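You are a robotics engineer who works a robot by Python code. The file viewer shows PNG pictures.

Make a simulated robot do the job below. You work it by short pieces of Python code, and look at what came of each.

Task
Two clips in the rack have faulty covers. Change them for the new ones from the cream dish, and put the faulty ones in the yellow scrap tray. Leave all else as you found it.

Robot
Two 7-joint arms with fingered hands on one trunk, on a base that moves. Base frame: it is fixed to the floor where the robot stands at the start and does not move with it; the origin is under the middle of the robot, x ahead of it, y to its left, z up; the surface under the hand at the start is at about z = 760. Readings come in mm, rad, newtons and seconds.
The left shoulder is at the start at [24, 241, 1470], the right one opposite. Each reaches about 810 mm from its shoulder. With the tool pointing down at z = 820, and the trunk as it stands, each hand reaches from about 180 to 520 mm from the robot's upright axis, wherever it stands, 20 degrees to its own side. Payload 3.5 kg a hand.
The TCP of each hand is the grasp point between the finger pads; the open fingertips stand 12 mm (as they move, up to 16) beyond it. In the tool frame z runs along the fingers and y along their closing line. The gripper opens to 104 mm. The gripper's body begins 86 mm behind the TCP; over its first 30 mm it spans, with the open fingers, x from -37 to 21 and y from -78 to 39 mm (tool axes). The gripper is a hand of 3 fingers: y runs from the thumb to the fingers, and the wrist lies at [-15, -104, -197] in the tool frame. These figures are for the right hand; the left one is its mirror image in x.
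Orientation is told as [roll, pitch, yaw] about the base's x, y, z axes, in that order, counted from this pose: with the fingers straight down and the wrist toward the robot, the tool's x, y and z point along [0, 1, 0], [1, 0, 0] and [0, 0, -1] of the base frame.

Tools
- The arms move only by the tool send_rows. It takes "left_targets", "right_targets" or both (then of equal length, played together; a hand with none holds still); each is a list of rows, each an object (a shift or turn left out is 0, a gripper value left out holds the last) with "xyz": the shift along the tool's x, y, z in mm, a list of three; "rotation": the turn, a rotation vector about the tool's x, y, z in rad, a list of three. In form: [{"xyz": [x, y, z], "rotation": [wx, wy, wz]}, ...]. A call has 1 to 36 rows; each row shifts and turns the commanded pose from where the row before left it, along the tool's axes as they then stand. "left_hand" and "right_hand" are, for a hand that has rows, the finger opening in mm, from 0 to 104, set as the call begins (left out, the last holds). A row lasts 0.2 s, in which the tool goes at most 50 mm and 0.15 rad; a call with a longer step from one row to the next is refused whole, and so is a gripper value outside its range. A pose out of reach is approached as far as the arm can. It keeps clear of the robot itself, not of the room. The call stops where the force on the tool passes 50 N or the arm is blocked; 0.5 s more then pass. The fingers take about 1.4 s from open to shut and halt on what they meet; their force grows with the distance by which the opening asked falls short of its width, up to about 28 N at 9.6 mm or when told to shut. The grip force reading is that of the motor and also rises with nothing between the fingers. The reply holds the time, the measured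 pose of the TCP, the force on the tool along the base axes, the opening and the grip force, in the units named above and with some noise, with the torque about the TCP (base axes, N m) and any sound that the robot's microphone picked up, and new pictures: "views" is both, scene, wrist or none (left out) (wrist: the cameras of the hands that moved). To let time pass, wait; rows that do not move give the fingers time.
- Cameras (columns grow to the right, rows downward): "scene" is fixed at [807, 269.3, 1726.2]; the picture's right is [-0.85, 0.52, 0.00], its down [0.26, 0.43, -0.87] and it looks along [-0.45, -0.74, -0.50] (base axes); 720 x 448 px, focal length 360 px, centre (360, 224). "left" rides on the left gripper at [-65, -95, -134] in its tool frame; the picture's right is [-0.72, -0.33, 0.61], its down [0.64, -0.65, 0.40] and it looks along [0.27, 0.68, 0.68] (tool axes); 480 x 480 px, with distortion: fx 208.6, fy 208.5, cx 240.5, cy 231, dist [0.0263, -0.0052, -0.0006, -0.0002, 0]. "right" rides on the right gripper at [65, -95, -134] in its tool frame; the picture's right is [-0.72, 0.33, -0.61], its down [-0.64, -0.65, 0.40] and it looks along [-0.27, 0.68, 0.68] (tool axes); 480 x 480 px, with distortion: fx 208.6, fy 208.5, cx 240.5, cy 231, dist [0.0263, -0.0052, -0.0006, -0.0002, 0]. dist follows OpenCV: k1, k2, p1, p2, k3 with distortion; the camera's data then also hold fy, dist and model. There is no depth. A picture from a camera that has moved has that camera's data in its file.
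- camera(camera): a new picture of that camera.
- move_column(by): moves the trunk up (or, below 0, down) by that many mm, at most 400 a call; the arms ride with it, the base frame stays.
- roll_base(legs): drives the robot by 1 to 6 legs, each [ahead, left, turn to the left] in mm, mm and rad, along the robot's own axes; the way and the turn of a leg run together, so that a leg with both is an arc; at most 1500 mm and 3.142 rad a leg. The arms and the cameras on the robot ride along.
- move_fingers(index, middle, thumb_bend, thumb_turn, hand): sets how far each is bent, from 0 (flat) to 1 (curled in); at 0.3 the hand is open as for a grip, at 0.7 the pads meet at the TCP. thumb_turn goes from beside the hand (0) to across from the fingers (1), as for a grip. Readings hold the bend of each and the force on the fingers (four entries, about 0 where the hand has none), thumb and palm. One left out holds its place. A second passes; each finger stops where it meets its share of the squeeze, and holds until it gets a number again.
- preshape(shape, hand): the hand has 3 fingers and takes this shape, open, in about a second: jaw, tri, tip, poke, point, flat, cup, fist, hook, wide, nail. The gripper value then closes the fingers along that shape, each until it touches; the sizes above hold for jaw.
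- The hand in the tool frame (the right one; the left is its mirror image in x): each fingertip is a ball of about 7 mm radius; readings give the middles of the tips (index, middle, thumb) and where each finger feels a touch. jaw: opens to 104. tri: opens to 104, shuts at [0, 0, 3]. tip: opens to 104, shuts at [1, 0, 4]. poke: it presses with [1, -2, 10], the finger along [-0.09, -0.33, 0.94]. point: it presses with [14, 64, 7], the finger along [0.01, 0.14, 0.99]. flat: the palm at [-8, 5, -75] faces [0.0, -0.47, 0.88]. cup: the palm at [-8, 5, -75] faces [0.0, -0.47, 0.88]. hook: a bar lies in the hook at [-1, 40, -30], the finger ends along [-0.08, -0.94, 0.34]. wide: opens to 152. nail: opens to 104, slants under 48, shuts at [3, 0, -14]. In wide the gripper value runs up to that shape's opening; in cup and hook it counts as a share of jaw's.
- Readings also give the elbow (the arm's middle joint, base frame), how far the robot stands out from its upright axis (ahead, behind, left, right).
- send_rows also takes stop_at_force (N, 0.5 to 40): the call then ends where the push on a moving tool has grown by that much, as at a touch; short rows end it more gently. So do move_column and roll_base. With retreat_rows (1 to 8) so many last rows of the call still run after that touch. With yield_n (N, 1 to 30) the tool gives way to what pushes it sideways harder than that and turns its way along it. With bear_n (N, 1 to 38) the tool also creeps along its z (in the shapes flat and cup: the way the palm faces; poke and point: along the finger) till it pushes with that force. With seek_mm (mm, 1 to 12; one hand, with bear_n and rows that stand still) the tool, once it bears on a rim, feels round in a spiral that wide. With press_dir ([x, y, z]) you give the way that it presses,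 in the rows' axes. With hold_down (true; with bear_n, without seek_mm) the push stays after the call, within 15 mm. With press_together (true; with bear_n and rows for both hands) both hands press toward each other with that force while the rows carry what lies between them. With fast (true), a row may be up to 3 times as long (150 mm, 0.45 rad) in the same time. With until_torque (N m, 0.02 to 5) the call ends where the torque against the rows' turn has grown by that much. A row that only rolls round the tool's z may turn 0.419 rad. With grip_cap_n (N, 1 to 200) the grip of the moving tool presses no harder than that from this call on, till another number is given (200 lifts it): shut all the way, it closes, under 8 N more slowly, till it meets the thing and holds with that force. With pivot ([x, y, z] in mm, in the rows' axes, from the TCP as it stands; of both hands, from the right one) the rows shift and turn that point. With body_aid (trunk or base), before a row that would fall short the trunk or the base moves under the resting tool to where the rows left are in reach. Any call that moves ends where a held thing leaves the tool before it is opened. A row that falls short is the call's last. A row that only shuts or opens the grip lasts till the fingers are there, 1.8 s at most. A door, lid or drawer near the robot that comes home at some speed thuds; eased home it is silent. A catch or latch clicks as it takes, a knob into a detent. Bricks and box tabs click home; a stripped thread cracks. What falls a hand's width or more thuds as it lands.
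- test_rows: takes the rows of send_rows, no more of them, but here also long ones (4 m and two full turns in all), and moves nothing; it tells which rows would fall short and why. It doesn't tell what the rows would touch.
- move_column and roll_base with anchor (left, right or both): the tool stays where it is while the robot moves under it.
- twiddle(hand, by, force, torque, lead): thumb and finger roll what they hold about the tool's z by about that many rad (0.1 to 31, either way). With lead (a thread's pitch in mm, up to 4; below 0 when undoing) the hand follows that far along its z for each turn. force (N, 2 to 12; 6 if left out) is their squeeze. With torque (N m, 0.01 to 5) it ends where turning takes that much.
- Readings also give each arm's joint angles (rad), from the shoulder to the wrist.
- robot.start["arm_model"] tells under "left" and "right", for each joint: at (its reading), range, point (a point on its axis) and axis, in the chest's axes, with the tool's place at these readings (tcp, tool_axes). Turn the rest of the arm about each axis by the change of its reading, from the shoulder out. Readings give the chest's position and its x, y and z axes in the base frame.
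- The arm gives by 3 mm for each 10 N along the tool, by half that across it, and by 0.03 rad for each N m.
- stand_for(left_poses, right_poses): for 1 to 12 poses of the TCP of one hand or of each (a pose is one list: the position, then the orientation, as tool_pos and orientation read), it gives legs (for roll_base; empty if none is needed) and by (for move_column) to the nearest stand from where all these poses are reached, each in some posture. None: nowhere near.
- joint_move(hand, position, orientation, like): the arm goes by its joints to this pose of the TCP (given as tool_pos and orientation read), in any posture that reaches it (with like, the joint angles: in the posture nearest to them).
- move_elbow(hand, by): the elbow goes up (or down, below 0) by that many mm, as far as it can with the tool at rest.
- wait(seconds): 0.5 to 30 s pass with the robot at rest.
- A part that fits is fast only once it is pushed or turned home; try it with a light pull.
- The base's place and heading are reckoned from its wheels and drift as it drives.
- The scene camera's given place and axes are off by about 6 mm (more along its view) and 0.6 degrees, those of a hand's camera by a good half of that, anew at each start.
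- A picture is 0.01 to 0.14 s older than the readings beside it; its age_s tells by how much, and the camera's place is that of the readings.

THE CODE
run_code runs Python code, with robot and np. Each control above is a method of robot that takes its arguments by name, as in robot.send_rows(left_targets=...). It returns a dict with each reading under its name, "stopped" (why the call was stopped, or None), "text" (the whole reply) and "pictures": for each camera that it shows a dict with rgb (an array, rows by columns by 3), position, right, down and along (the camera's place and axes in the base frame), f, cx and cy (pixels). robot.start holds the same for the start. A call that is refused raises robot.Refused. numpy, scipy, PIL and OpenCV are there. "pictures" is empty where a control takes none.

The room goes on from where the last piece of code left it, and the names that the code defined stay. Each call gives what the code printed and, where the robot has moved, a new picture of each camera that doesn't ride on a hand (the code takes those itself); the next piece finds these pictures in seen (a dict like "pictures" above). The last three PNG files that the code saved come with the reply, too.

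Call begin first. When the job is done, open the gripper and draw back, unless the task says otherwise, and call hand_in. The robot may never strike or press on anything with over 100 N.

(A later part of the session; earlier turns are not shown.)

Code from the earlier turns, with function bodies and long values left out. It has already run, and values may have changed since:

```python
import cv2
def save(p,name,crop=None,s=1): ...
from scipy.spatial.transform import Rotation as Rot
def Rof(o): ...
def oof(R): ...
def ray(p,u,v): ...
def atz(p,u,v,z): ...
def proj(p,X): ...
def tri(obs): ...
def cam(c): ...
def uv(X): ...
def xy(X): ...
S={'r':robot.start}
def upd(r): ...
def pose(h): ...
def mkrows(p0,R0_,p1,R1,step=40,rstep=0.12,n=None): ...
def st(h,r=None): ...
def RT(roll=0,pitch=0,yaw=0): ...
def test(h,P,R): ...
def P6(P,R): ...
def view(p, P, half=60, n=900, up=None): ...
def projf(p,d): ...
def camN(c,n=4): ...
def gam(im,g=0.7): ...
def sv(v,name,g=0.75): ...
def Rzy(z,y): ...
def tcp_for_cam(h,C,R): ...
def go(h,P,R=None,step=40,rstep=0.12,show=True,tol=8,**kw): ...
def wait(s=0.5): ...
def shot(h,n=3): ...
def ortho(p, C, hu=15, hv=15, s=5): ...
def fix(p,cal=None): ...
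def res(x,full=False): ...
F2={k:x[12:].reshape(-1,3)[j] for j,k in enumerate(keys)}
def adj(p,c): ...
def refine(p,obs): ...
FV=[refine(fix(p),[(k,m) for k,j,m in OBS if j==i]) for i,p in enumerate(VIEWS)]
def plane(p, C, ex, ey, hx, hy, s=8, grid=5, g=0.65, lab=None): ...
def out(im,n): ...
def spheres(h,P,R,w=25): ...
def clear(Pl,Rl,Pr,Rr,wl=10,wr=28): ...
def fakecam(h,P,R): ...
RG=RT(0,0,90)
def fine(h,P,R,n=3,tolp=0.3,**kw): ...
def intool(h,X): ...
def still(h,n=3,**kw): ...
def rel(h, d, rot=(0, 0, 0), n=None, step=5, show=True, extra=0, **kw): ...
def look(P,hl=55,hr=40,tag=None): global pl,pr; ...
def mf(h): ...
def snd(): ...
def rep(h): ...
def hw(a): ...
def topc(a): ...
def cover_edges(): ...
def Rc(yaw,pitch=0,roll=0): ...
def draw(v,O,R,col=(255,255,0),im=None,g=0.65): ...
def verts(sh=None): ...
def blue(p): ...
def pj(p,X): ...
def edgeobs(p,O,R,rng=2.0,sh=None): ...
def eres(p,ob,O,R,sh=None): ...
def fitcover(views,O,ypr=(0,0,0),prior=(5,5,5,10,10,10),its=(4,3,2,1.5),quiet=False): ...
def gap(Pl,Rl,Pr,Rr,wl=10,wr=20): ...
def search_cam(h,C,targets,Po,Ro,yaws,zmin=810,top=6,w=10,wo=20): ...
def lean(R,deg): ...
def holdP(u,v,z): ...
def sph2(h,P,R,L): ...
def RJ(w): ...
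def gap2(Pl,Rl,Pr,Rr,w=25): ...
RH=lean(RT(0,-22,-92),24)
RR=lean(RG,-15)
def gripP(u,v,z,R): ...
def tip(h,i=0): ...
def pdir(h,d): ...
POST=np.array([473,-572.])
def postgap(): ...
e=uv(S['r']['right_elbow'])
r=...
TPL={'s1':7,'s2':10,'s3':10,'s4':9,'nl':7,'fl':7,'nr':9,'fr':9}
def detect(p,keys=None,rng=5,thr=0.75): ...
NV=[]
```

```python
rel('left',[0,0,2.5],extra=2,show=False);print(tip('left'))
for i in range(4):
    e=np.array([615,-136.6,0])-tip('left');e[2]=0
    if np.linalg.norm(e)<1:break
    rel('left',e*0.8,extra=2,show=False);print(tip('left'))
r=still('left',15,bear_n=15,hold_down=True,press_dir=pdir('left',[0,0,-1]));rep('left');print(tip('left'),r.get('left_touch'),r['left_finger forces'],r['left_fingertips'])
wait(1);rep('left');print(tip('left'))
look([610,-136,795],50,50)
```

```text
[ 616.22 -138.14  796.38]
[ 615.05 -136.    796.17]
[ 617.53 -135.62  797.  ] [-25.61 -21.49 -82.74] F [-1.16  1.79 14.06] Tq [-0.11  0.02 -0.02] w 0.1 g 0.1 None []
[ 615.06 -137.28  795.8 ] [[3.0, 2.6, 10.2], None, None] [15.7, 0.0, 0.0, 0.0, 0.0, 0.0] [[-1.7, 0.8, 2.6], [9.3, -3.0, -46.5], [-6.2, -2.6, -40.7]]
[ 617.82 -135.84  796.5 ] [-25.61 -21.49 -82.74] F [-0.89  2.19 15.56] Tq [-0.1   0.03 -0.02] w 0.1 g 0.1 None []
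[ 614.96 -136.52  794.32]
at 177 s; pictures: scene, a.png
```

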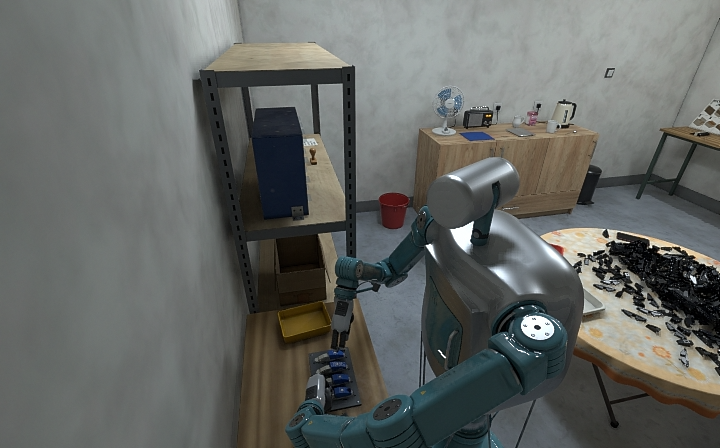

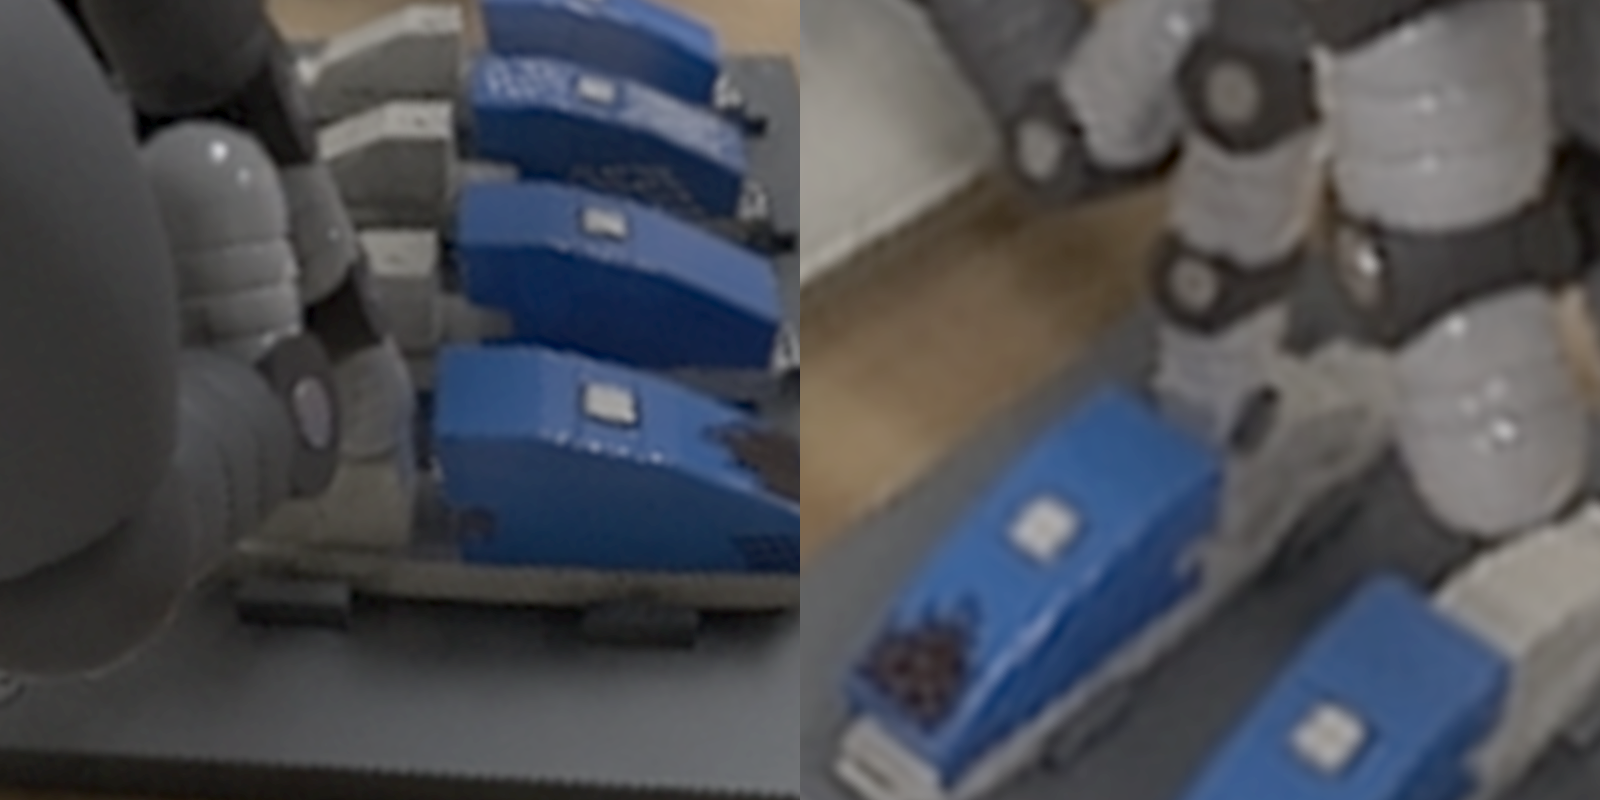

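```python
Pl_=uv(pose('left')[0]);Rl_=pose('left')[1]
G=gripP(585,-136.6,786,RR);zt=uv(RR[:,2])
print([gap2(Pl_,Rl_,G-zt*d,RR)[0] for d in (0,10,25,40,60)])
go('right',G-zt*55+[-10,-20,0],RR,right_hand=26);print(postgap())
go('right',G-zt*25,RR,step=10,stop_at_force=3)
def nudge(h,P,n=4,tol=0.6,gain=0.8,w=(1,1,1),**kw):
    for i in range(n):
        e=(np.array(P)-uv(pose(h)[0]))*w
        if np.linalg.norm(e)<tol:break
        r=rel(h,e*gain,extra=2,show=False,**kw)
        if r['stopped']:print(r['stopped']);break
    rep(h)
nudge('right',G-zt*18)
rel('right',zt*17,step=3,stop_at_force=3)
nudge('right',G,stop_at_force=3);rep('left')
look([595,-136,795],50,50)
```

```text
[np.float64(9.8), np.float64(9.5), np.float64(13.9), np.float64(21.4), np.float64(33.9)]
right uvz [ 562.05 -156.    842.3 ] rpyT [-15.24   0.11  89.72] F [-0.15 -0.48 -0.3 ] w 25.8 g 0.0 stop None t 178.8
165
right uvz [ 576.58 -136.4   811.4 ] rpyT [-14.73   0.06  90.29] F [-0.6   0.21  0.1 ] w 25.8 g 0.1 stop None t 180.9
[ 579.27 -136.2   807.1 ] [-14.84   0.06  90.29] F [ 0.08  0.02 -0.25] Tq [ 0.01 -0.02 -0.02] w 25.8 g 0.0 None []
right uvz [ 584.23 -136.15  790.5 ] rpyT [-14.73   0.06  90.29] F [ 0.53  0.61 -0.5 ] w 25.8 g 0.0 stop None t 184.3
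[ 586.04 -136.16  789.1 ] [-14.84  -0.06  90.29] F [ 0.08 -0.27 -0.07] Tq [ 0.03 -0.02  0.  ] w 25.8 g 0.1 None []
[ 618.32 -135.77  793.1 ] [-25.61 -21.43 -82.57] F [ 1.07  2.2  15.41] Tq [-0.04  0.04  0.  ] w 0.1 g 0.1 None []
at 188 s; pictures: scene, a.png
```

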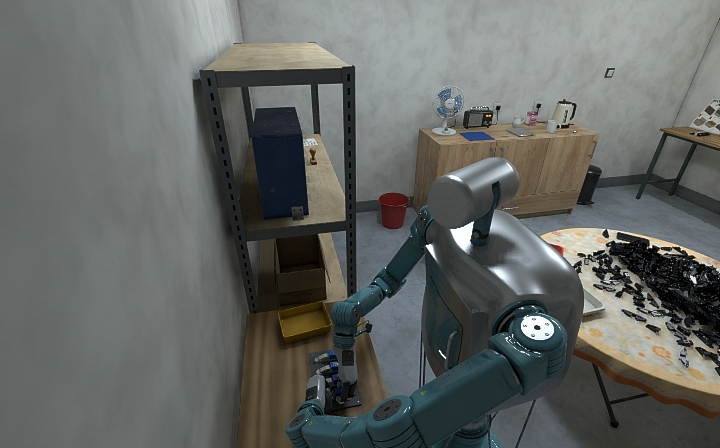

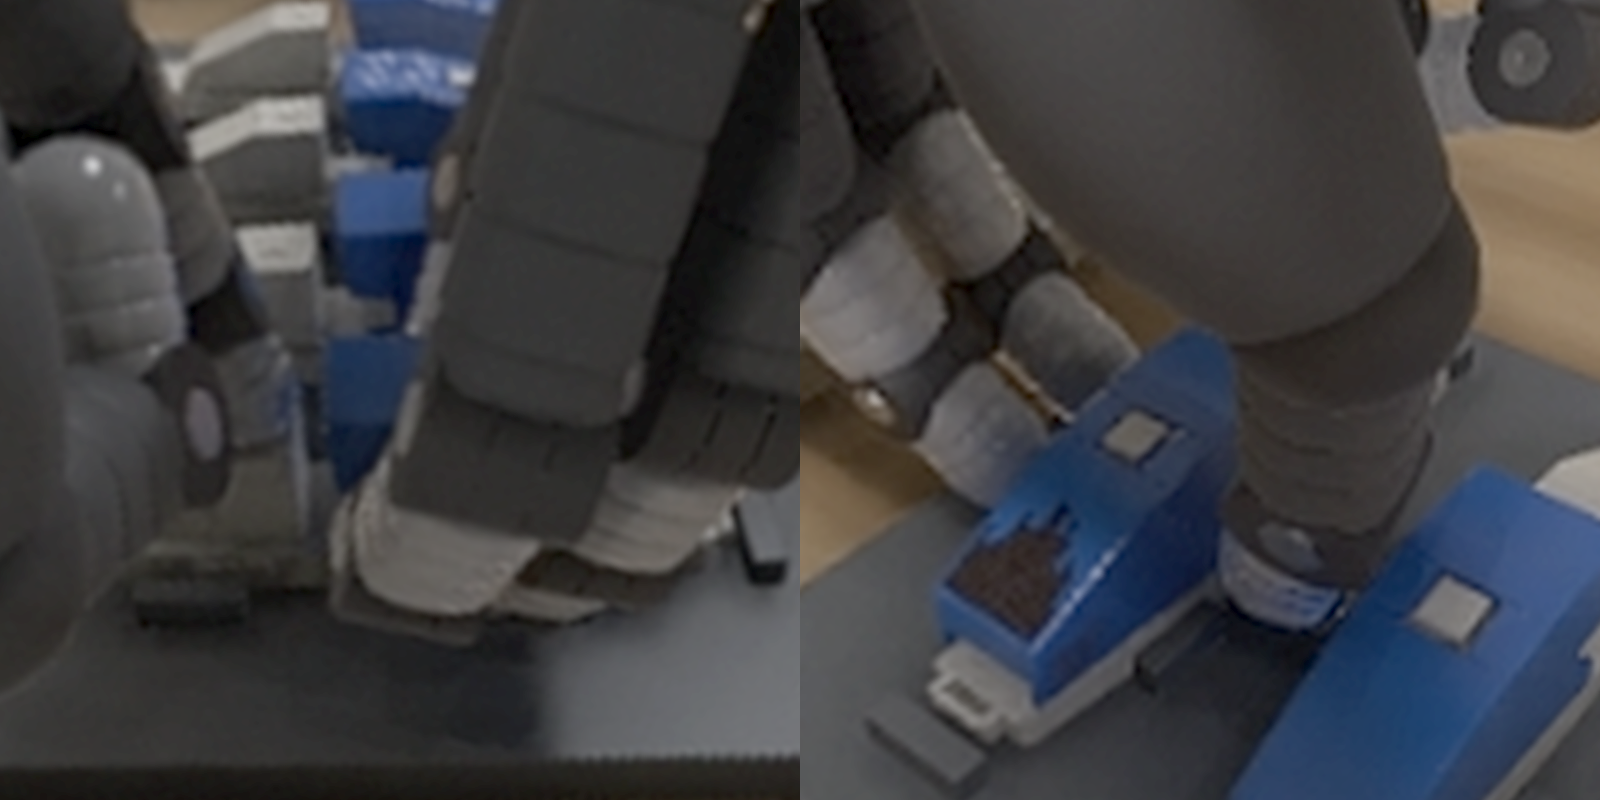

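```python
print(tip('left'),S['r']['left_fingertips'],S['r']['left_bend'])
still('right',6,right_hand=0,grip_cap_n=22);rep('right');print(S['r']['right_fingertips'],S['r'].get('right_touch'),S['r']['right_finger forces'])
look([595,-136,795],50,50,'a')
for i in range(6):
    rel('right',[0,0,1],extra=2,show=False);rep('right');print('   L',tip('left'),uv(pose('left')[0]),mf('left'))
    if abs(mf('right')[2])>9:break
look([595,-136,795],50,50,'b')
```

```text
[ 615.01 -140.38  791.01] [[-2.0, 3.1, 4.8], [9.3, -3.0, -46.5], [-6.2, -2.6, -40.7]] [0.69, 0.93, 1.0, 1.0]
[ 586.13 -136.13  789.  ] [-14.84  -0.06  90.29] F [ 0.5   0.46 -0.07] Tq [ 0.03 -0.06 -0.01] w 11.8 g 21.9 None []
[[6.7, 13.0, 4.0], [-10.9, 14.4, 4.0], [0.0, -14.3, 3.1]] [[6.4, 9.5, 4.2], [-10.5, 9.1, 4.7], [0.2, -10.3, 2.6]] [12.8, 8.7, 0.0, 0.0, 21.1, 0.0]
[ 586.04 -136.16  789.2 ] [-14.84  -0.06  90.29] F [ 1.65  0.85 -2.12] Tq [0.01 0.03 0.01] w 11.8 g 21.7 None []
   L [ 614.9  -140.41  791.02] [ 618.23 -135.8   793.1 ] [-0.37  2.9  14.99]
[ 585.91 -136.1   789.5 ] [-14.84  -0.06  90.29] F [ 1.92  0.23 -5.42] Tq [ 0.02 -0.03 -0.01] w 11.5 g 22.2 None []
   L [ 614.9  -140.41  791.02] [ 618.23 -135.8   793.1 ] [-0.54  2.85 15.69]
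[ 585.53 -135.91  792.7 ] [-14.84  -0.23  90.17] F [-0.16 -0.36 -0.39] Tq [ 0.02 -0.   -0.01] w 11.2 g 22.0 None ['heard: pop']
   L [ 614.86 -140.54  790.91] [ 618.17 -135.93  793.  ] [ 0.02  1.91 15.17]
[ 585.88 -136.32  792.6 ] [-14.95  -0.06  90.23] F [ 0.41  0.66 -0.28] Tq [ 0.02 -0.    0.  ] w 11.2 g 22.2 None []
   L [ 614.76 -140.58  791.01] [ 618.07 -135.96  793.1 ] [-0.26  2.24 15.63]
[ 586.31 -137.55  794.8 ] [-14.95  -0.17  90.23] F [-0.08 -0.06 -0.13] Tq [0.   0.02 0.02] w 11.2 g 22.1 None []
   L [ 614.76 -140.58  791.01] [ 618.07 -135.96  793.1 ] [ 0.04  1.58 15.54]
[ 585.82 -136.13  795.  ] [-14.95  -0.06  90.23] F [-0.07 -0.12  0.19] Tq [ 0.02 -0.02 -0.01] w 11.2 g 22.1 None []
   L [ 614.76 -140.58  791.01] [ 618.07 -135.96  793.1 ] [-0.07  2.07 15.4 ]
at 195 s; pictures: scene, a.png, b.png
```

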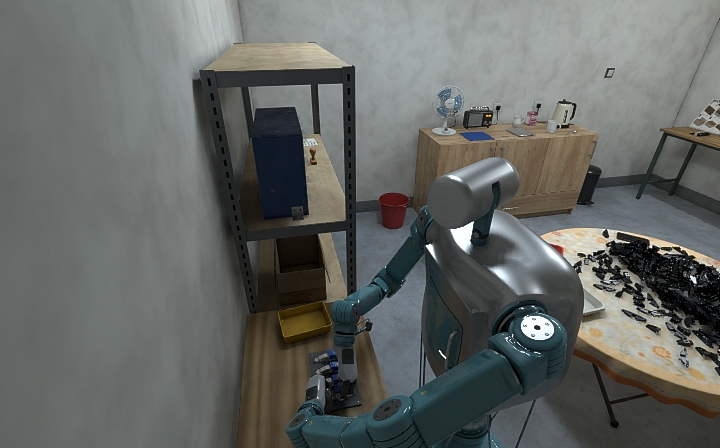

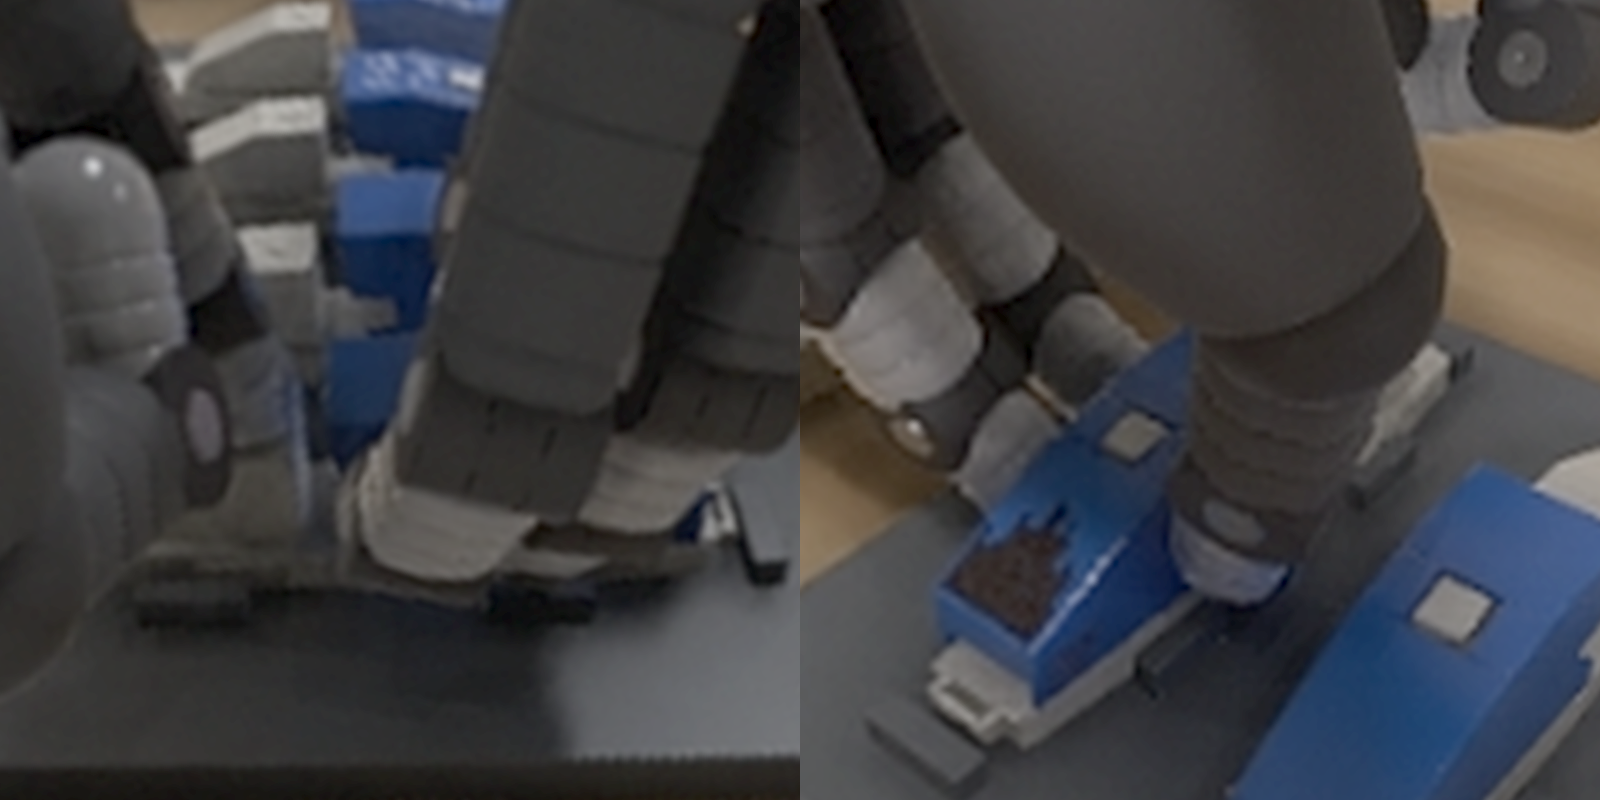

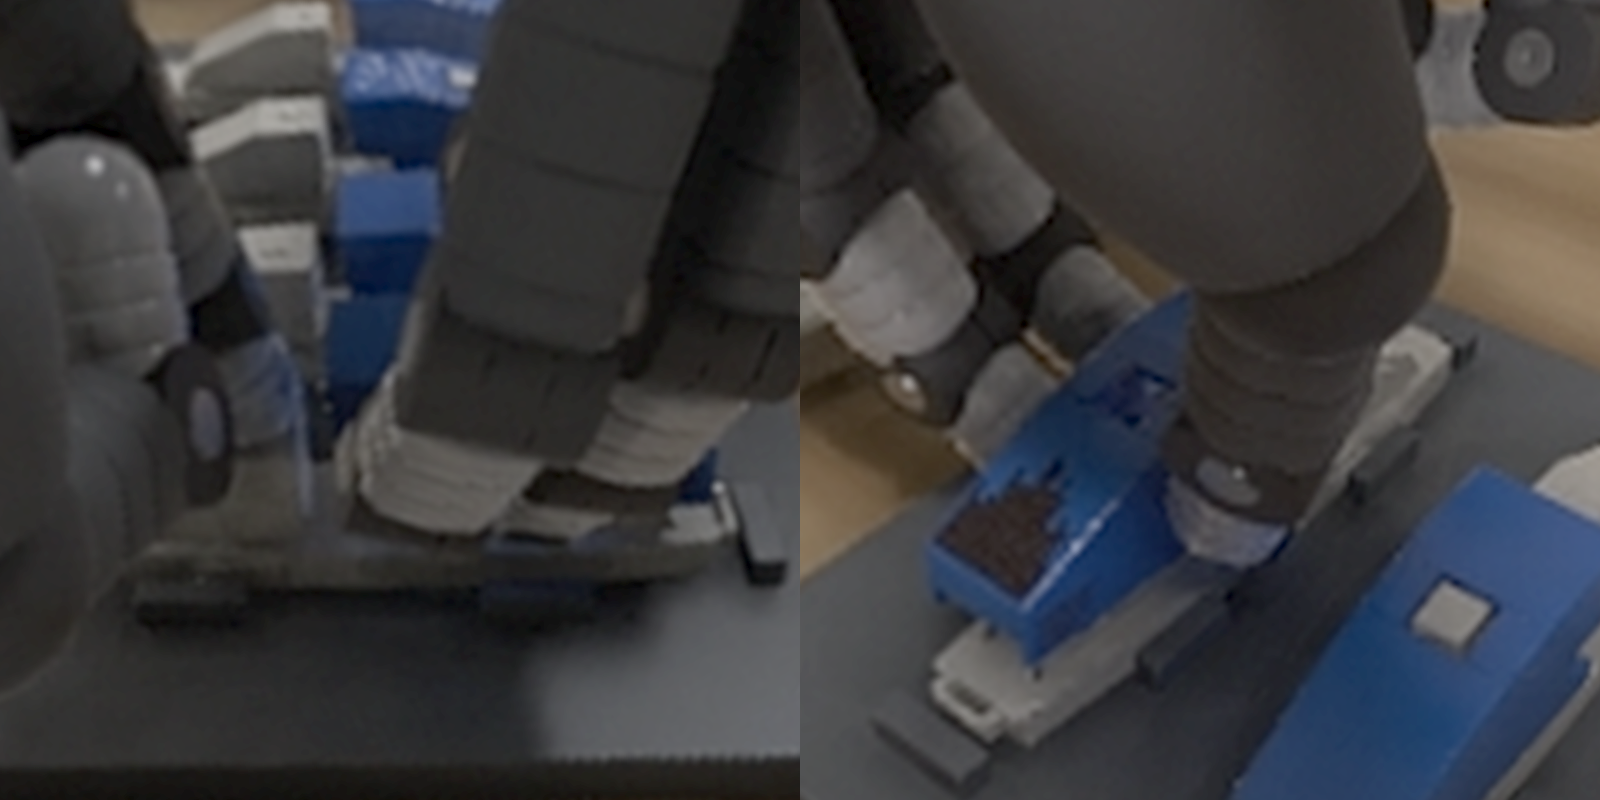

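```python
rel('right',[0,0,20],step=3,stop_at_force=4);rep('right')
rel('right',[-25,0,20],step=8)
print(tip('left'))
rel('left',[0,0,8],step=2);rel('left',[5,0,25],step=6)
look([590,-136,785],55,55,'a')
```

```text
right uvz [ 585.16 -134.87  814.4 ] rpyT [-14.95  -0.17  90.23] F [0.46 0.8  0.1 ] w 11.2 g 21.9 stop None t 196.8
[ 585.16 -134.87  814.4 ] [-14.95  -0.17  90.23] F [0.46 0.8  0.1 ] Tq [-0.01  0.01  0.01] w 11.2 g 21.9 None []
right uvz [ 559.57 -136.53  835.3 ] rpyT [-14.95  -0.06  90.23] F [0.23 1.77 0.6 ] w 11.2 g 22.3 stop None t 198.5
[ 614.8  -140.67  791.01]
left uvz [ 618.32 -135.45  795.  ] rpyT [-25.44 -20.91 -82.69] F [ 0.99 -0.71  1.7 ] w 0.1 g 0.0 stop None t 199.9
left uvz [ 621.87 -134.1   820.1 ] rpyT [-25.44 -20.91 -82.69] F [-0.35  0.09  0.7 ] w 0.1 g 0.1 stop None t 201.1
at 201 s; pictures: scene, a.png
```

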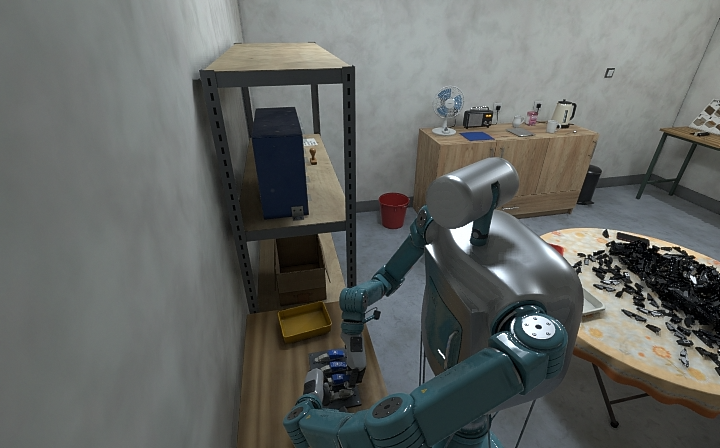

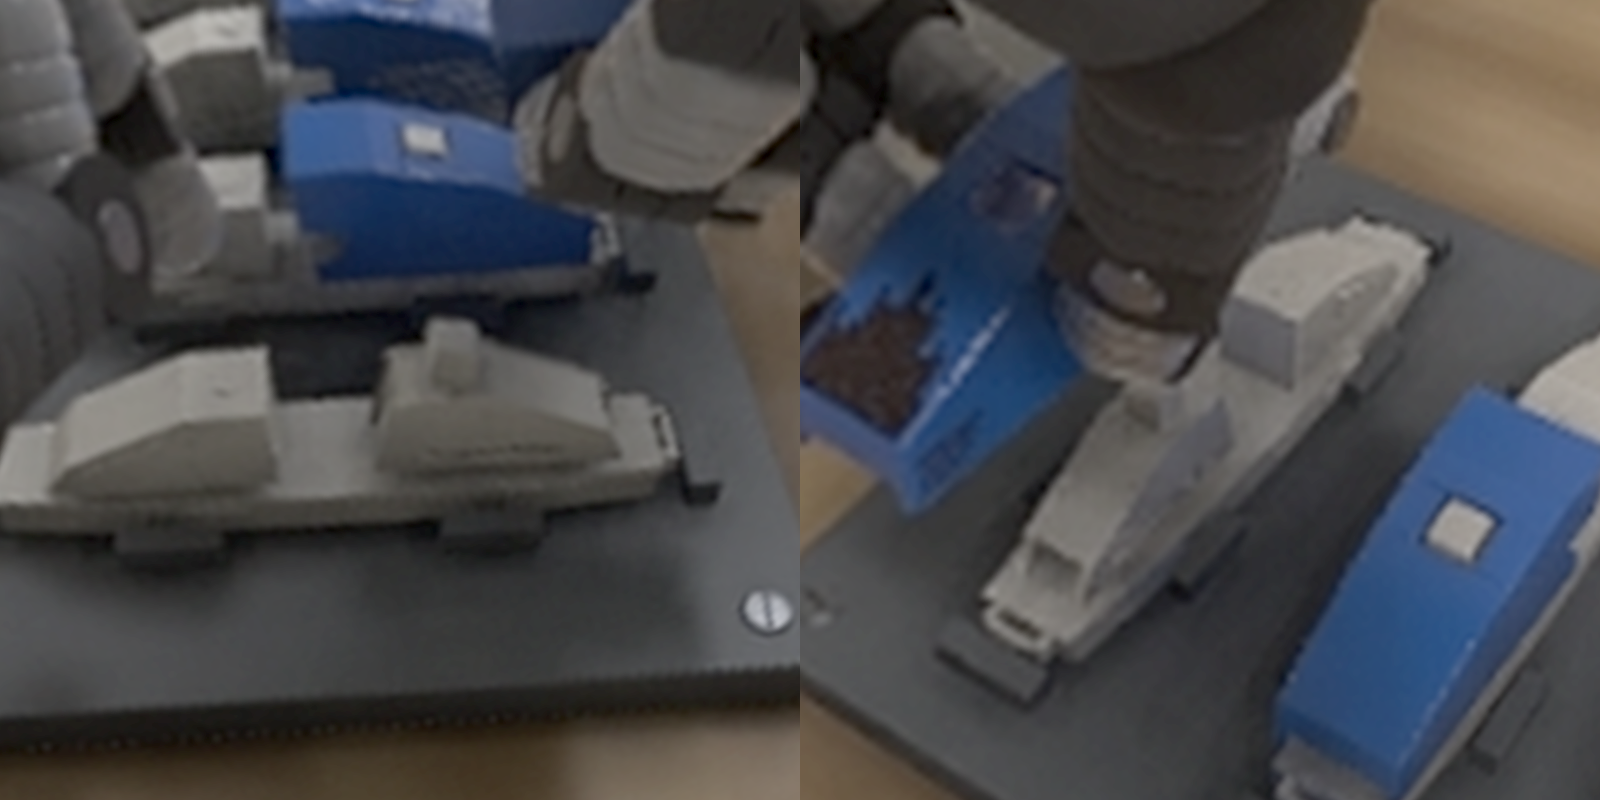

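```python
out(np.hstack([plane(FV[i],[660,-440,800],[0,-1,0],[1,0,0],110,130,2.4,grid=20) for i in (0,5,2)]),'a.png')
go('left',[620,-40,880],RT(0,-22,-70))
go('right',[570,-200,870],RT(0,0,60));print(postgap())
```

```text
left uvz [620.75 -41.04 879.2 ] rpyT [  0.11 -21.83 -69.85] F [-0.16 -0.16  0.1 ] w 0.1 g 0.0 stop None t 202.6
right uvz [ 570.52 -197.75  869.  ] rpyT [-0.23  0.   59.98] F [ 0.7  -0.18  1.  ] w 11.0 g 22.3 stop None t 204.9
173
at 205 s; pictures: scene, a.png
```

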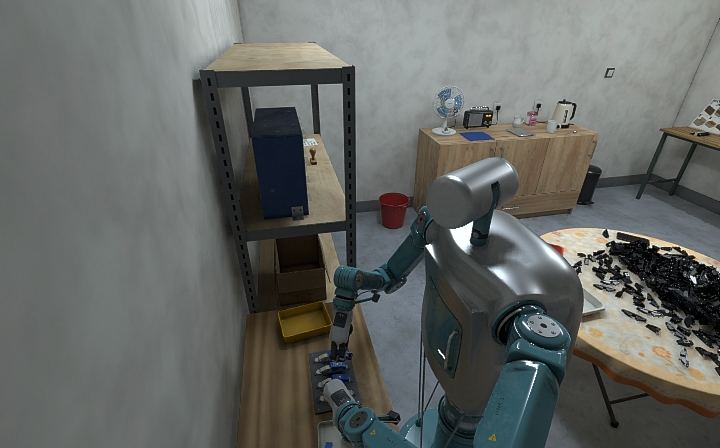

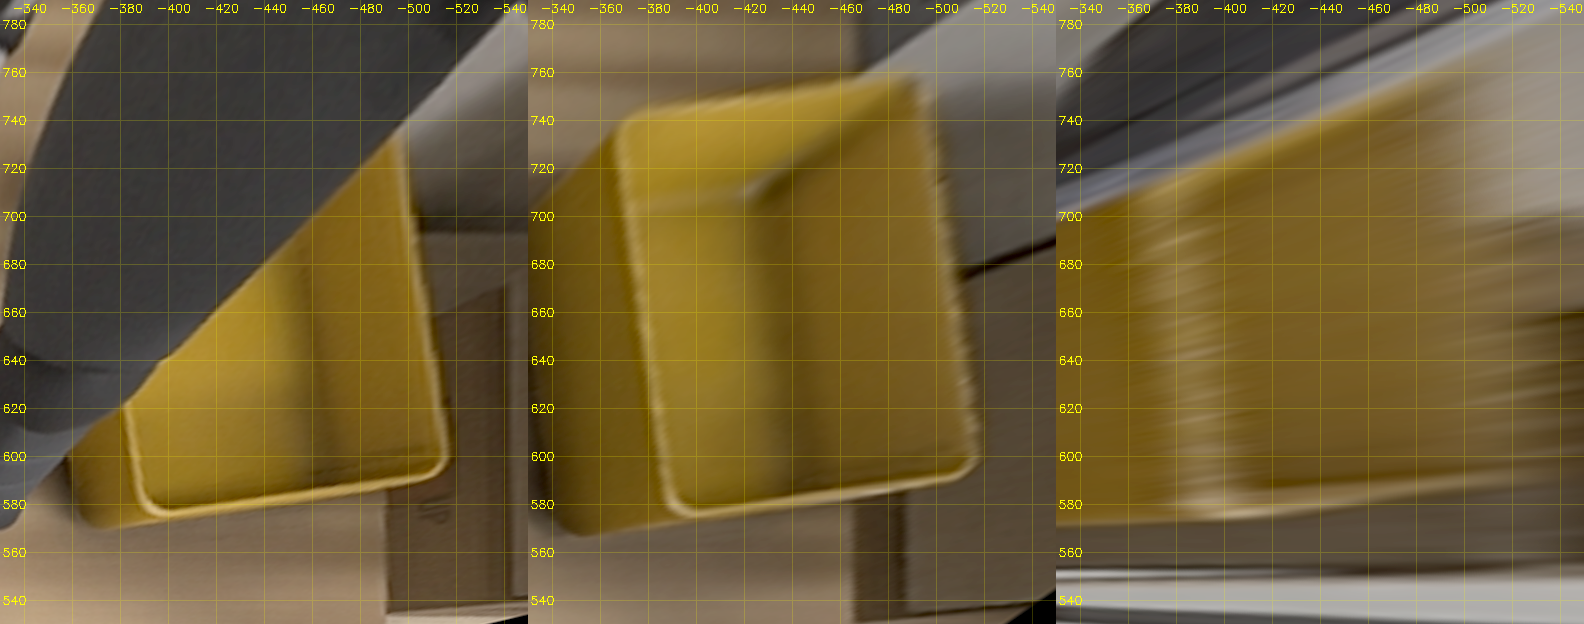

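```python
def gosafe(P,R,n=4,lim=115):
    p0,Ra=pose('right');p0=uv(p0);rv=Rot.from_matrix(Ra.T@R).as_rotvec()
    for i in range(1,n+1):
        go('right',p0+(np.array(P)-p0)*i/n,Ra@Rot.from_rotvec(rv*i/n).as_matrix(),show=False,step=25,rstep=0.1)
        print(uv(pose('right')[0]),'elbow',uv(S['r']['right_elbow']),postgap())
        if postgap()<lim: raise RuntimeError('post')
RD=lean(RT(0,0,-15),0)
gosafe([640,-270,860],RT(0,0,0),2)
gosafe([690,-420,850],RD,3)
pr=fix(shot('right'));save(pr,'a.png',s=2)
```

```text
[ 603.34 -234.57  866.3 ] elbow [ 335.22 -434.42  906.4 ] 192
[ 640.3  -269.62  858.7 ] elbow [ 338.76 -415.17  906.1 ] 205
[ 656.3  -319.86  856.9 ] elbow [ 336.75 -435.15  910.2 ] 184
[ 672.6  -370.63  853.  ] elbow [ 336.31 -454.48  915.7 ] 159
[ 691.87 -419.93  849.5 ] elbow [ 345.01 -468.71  921.5 ] 131
at 211 s; pictures: scene, a.png
```

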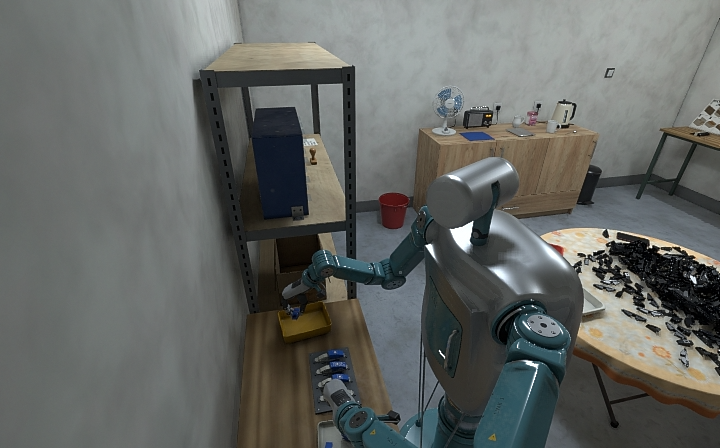

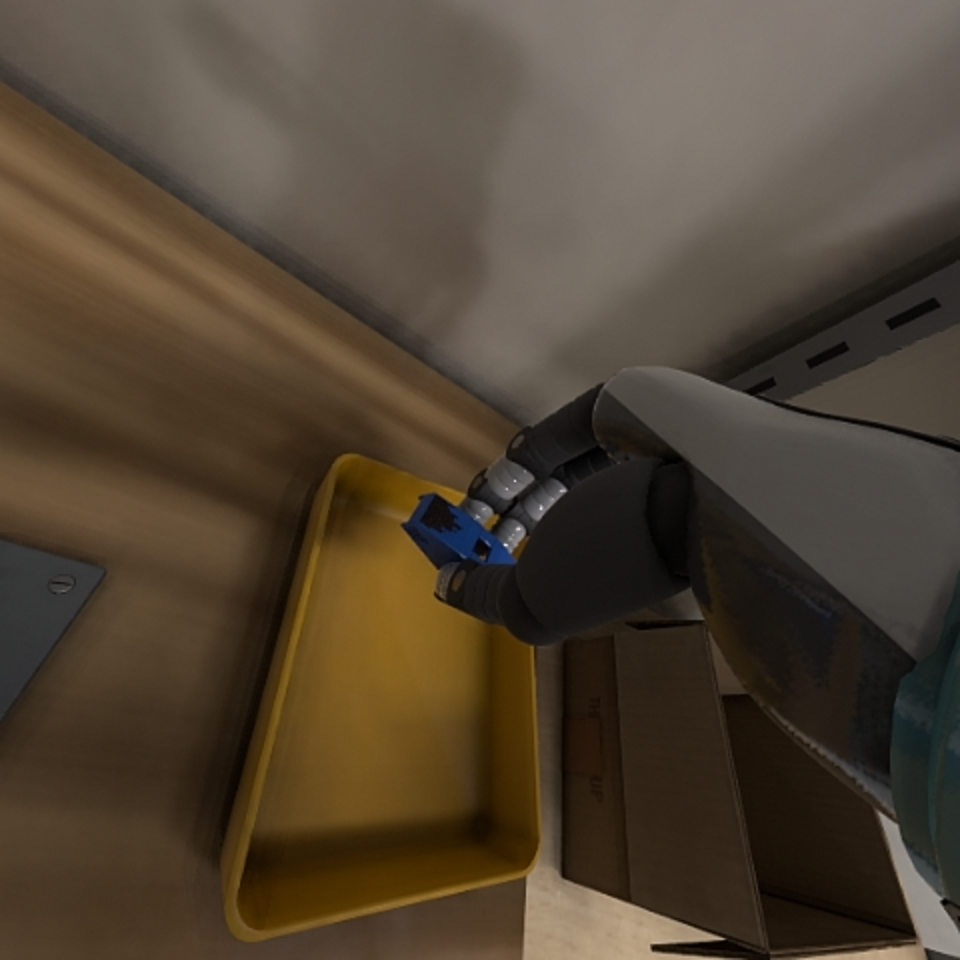

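```python
RD=RT(0,0,-10)@RG.T@RR
gosafe([692,-430,825],RD,1)
go('right',[692,-430,792],RD,step=8,stop_at_force=3);print(postgap(),uv(S['r']['right_elbow']))
rel('right',[0,0,-20],step=1.5,stop_at_force=1.5)
if S['r']['stopped'] and pose('right')[0][2]<783:
    still('right',5,right_hand=32);rep('right')
    rel('right',[0,0,70],step=10)
pr=fix(shot('right'));save(pr,'a.png',s=2)
```

```text
[ 692.27 -429.22  824.5 ] elbow [ 352.99 -471.53  923.3 ] 138
right uvz [ 691.61 -429.45  792.2 ] rpyT [-15.18   0.17 -10.04] F [-0.34 -0.23  0.2 ] w 11.6 g 22.2 stop None t 214.0
142 [ 341.41 -469.65  919.9 ]
right uvz [ 691.7  -431.22  778.1 ] rpyT [-15.13   0.06 -10.04] F [1.31 1.1  0.2 ] w 11.7 g 22.3 stop stopped in row 12 (right hand): the force on the tool changed by as much as was asked; the commanded pose now lies on the row's line, as far along as the tool got t 216.8
[ 691.73 -431.31  778.1 ] [-15.18   0.06 -10.04] F [-0.18 -0.02  0.48] Tq [-0.03 -0.   -0.02] w 31.7 g 0.1 None []
right uvz [ 691.49 -430.02  850.3 ] rpyT [-15.13   0.06 -10.04] F [-1.21  0.42  0.9 ] w 31.7 g 0.0 stop None t 220.6
at 221 s; pictures: scene, a.png
```

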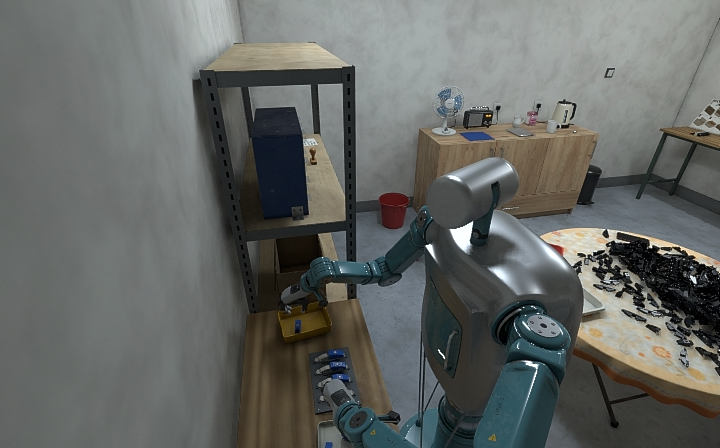

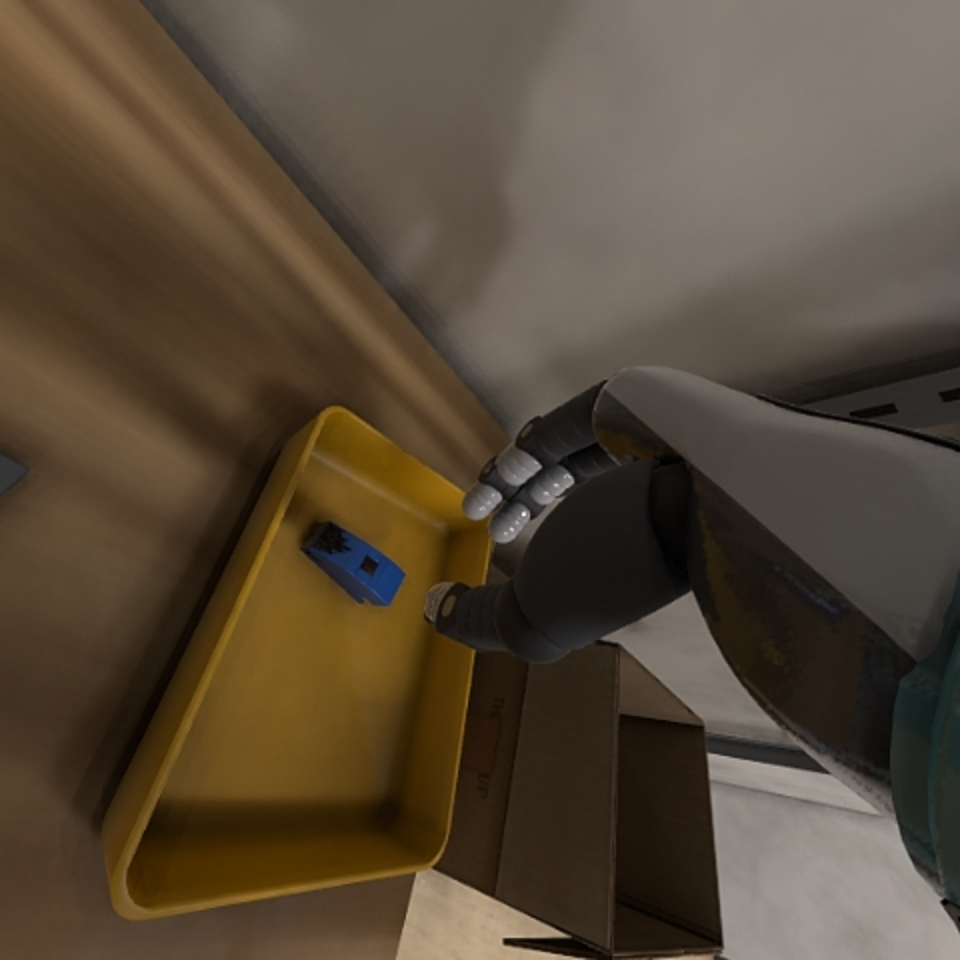

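```python
gosafe([600,-310,870],RT(0,0,20),2)
gosafe([555,-290,860],RT(0,0,60),2)
go('left',holdP(616,-200,850),RH,step=25)
go('left',holdP(616,-227,815),RH,step=15)
print(gap2(uv(pose('left')[0]),pose('left')[1],uv(pose('right')[0]),pose('right')[1]),S['r']['left_joint angles'],uv(S['r']['left_elbow']),S['r']['left_fingertips'])
pr=fix(shot('right'));pl=fix(shot('left'))
for q in (pl,pr):
    for k,d,mx,m in detect(q):print('  ',k,d,'%.2f'%mx)
look([605,-228,795],55,55)
```

```text
[ 644.77 -370.73  858.9 ] elbow [ 327.44 -482.39  923.6 ] 147
[ 600.99 -309.88  870.6 ] elbow [ 305.95 -483.66  917.7 ] 162
[ 578.17 -299.75  864.8 ] elbow [ 297.42 -513.45  930.6 ] 145
[ 555.19 -290.74  860.5 ] elbow [ 302.91 -531.56  942.7 ] 129
left uvz [ 618.35 -198.16  853.1 ] rpyT [-25.73 -20.74 -82.51] F [ 0.59  0.74 -0.3 ] w 0.1 g 0.0 stop None t 227.8
left uvz [ 619.08 -227.79  814.8 ] rpyT [-25.73 -20.74 -82.51] F [ 0.79 -0.15 -0.2 ] w 0.1 g 0.1 stop None t 229.0
(np.float64(39.9), (np.int64(3), np.int64(6))) [1.457, 0.031, -2.143, 0.927, 0.049, 0.787, 1.637] [ 533.71  109.77 1096.8 ] [[-1.4, 0.3, 3.6], [9.3, -3.0, -46.5], [-6.2, -2.6, -40.7]]
   s1 [-0.6  0.2  0. ] 0.75
   s2 [-0.   0.8  0. ] 0.87
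   s3 [-0.   0.8  0. ] 0.90
   s4 [-0.2  0.6  0. ] 0.89
   s1 [-1.2  0.4  0. ] 0.85
   s2 [-0.4  1.2  0. ] 0.92
   s3 [-0.   1.4  0. ] 0.91
   s4 [-0.  1.  0.] 0.94
   nr [-0.2  0.8  0. ] 0.81
at 229 s; pictures: scene, a.png
```

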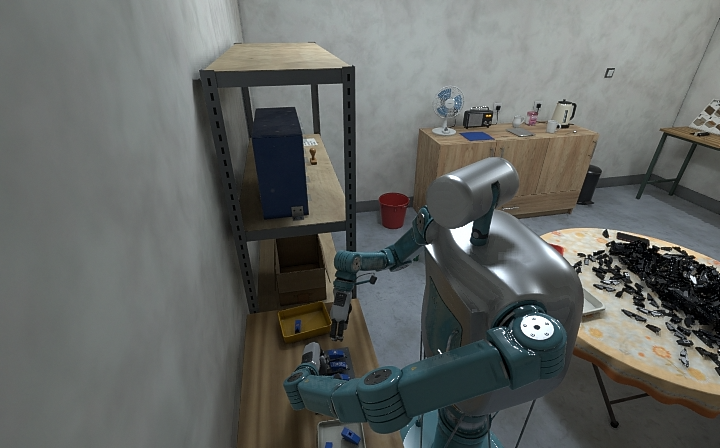

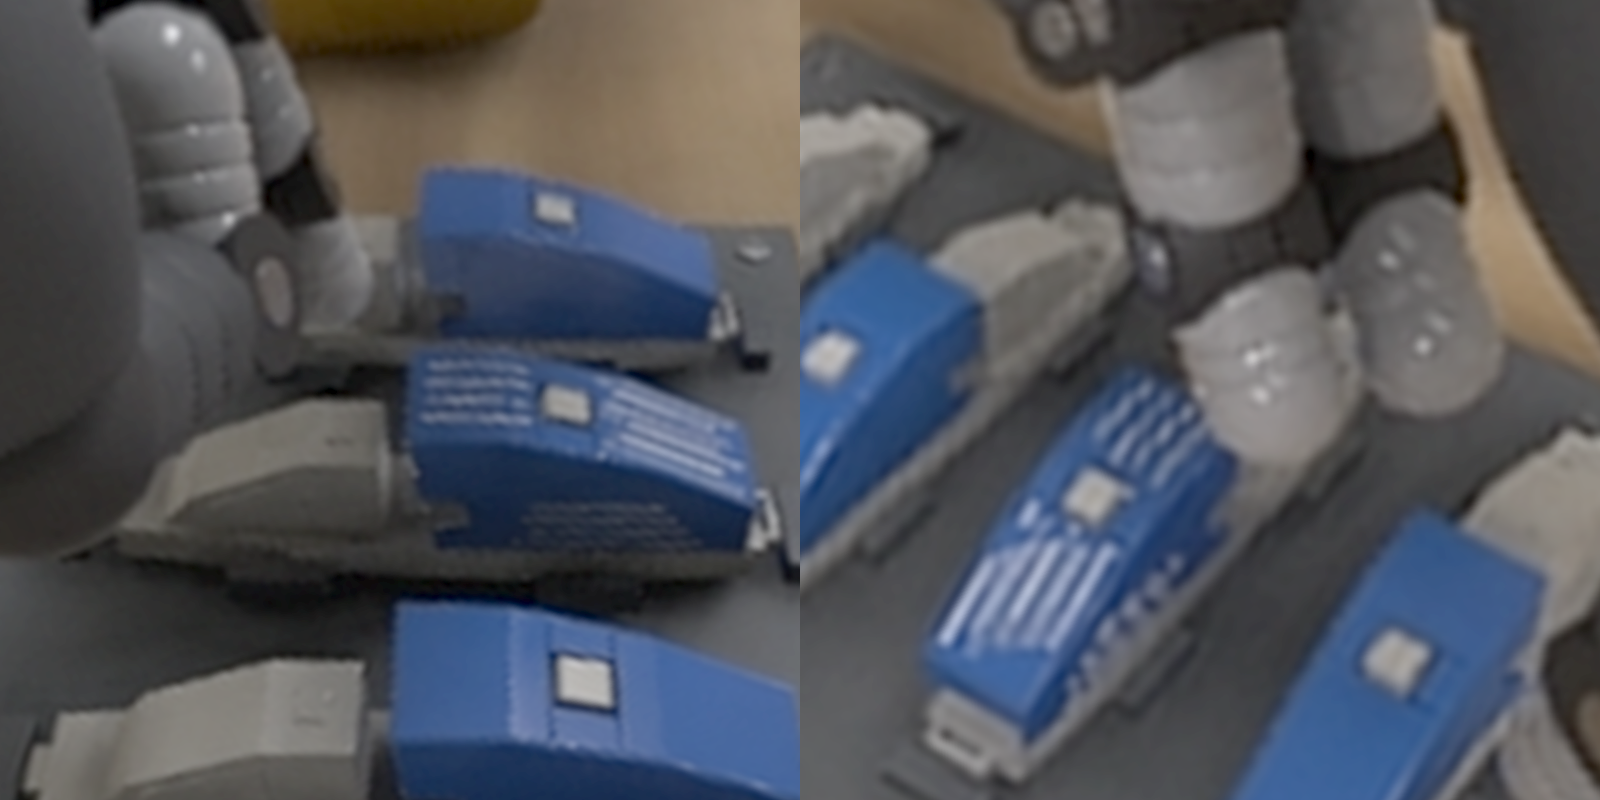

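```python
G=gripP(585,-227.4,789,RR)
Pl_=uv(pose('left')[0]);Rl_=pose('left')[1]
print([gap2(Pl_,Rl_,G-zt*d,RR)[0] for d in (0,10,25,40,60)])
go('right',G-zt*50+[-10,-15,0],RR,right_hand=24);print(postgap(),uv(S['r']['right_elbow']))
go('right',G-zt*22,RR,step=10,stop_at_force=3)
nudge('right',G-zt*17);print(S['r']['right_fingertips'])
rel('right',zt*8,step=2,stop_at_force=2)
nudge('right',G-zt*8,stop_at_force=2)
rel('right',zt*7,step=2,stop_at_force=2)
nudge('right',G,stop_at_force=2);print(S['r']['right_finger forces'],postgap())
look([595,-228,795],55,50)
```

```text
[np.float64(10.9), np.float64(12.7), np.float64(14.7), np.float64(18.6), np.float64(27.9)]
right uvz [ 561.9  -242.72  839.6 ] rpyT [-15.18   0.    90.06] F [ 0.06  0.44 -0.8 ] w 21.7 g 0.1 stop None t 230.7
134 [ 326.66 -523.13  942.7 ]
right uvz [ 575.61 -226.8   814.1 ] rpyT [-14.38   0.    89.95] F [ 0.55 -0.66 -1.6 ] w 21.7 g 0.0 stop None t 232.6
[ 579.5  -228.83  808.6 ] [-14.38   0.    89.95] F [-0.03  0.03 -0.3 ] Tq [ 0.03 -0.01 -0.01] w 21.7 g 0.0 None []
[[6.1, 19.0, 4.1], [-10.9, 19.4, 3.6], [-0.3, -19.4, 3.2]]
right uvz [ 580.   -226.64  802.7 ] rpyT [-14.38   0.    89.95] F [0.28 0.42 0.6 ] w 21.7 g 0.0 stop None t 236.8
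[ 581.93 -226.7   798.9 ] [-14.38   0.    89.95] F [-0.17  0.54  0.01] Tq [-0.01 -0.03 -0.04] w 21.7 g 0.1 None []
right uvz [ 583.27 -227.19  795.4 ] rpyT [-14.38   0.    89.95] F [ 0.4  -1.13  0.8 ] w 21.7 g 0.1 stop stopped in row 4 (right hand): the force on the tool changed by as much as was asked; the commanded pose now lies on the row's line, as far along as the tool got t 241.5
stopped in row 2 (right hand): the force on the tool changed by as much as was asked; the commanded pose now lies on the row's line, as far along as the tool got
[ 583.58 -227.18  795.2 ] [-14.38   0.    89.95] F [ 0.29 -0.22  1.6 ] Tq [ 0.04 -0.01 -0.04] w 21.7 g 0.1 stopped in row 2 (right hand): the force on the tool changed by as much as was asked; the commanded pose now lies on the row's line, as far along as the tool got []
[0.0, 1.0, 0.0, 0.1, 0.0, 0.1] 147
at 242 s; pictures: scene, a.png
```

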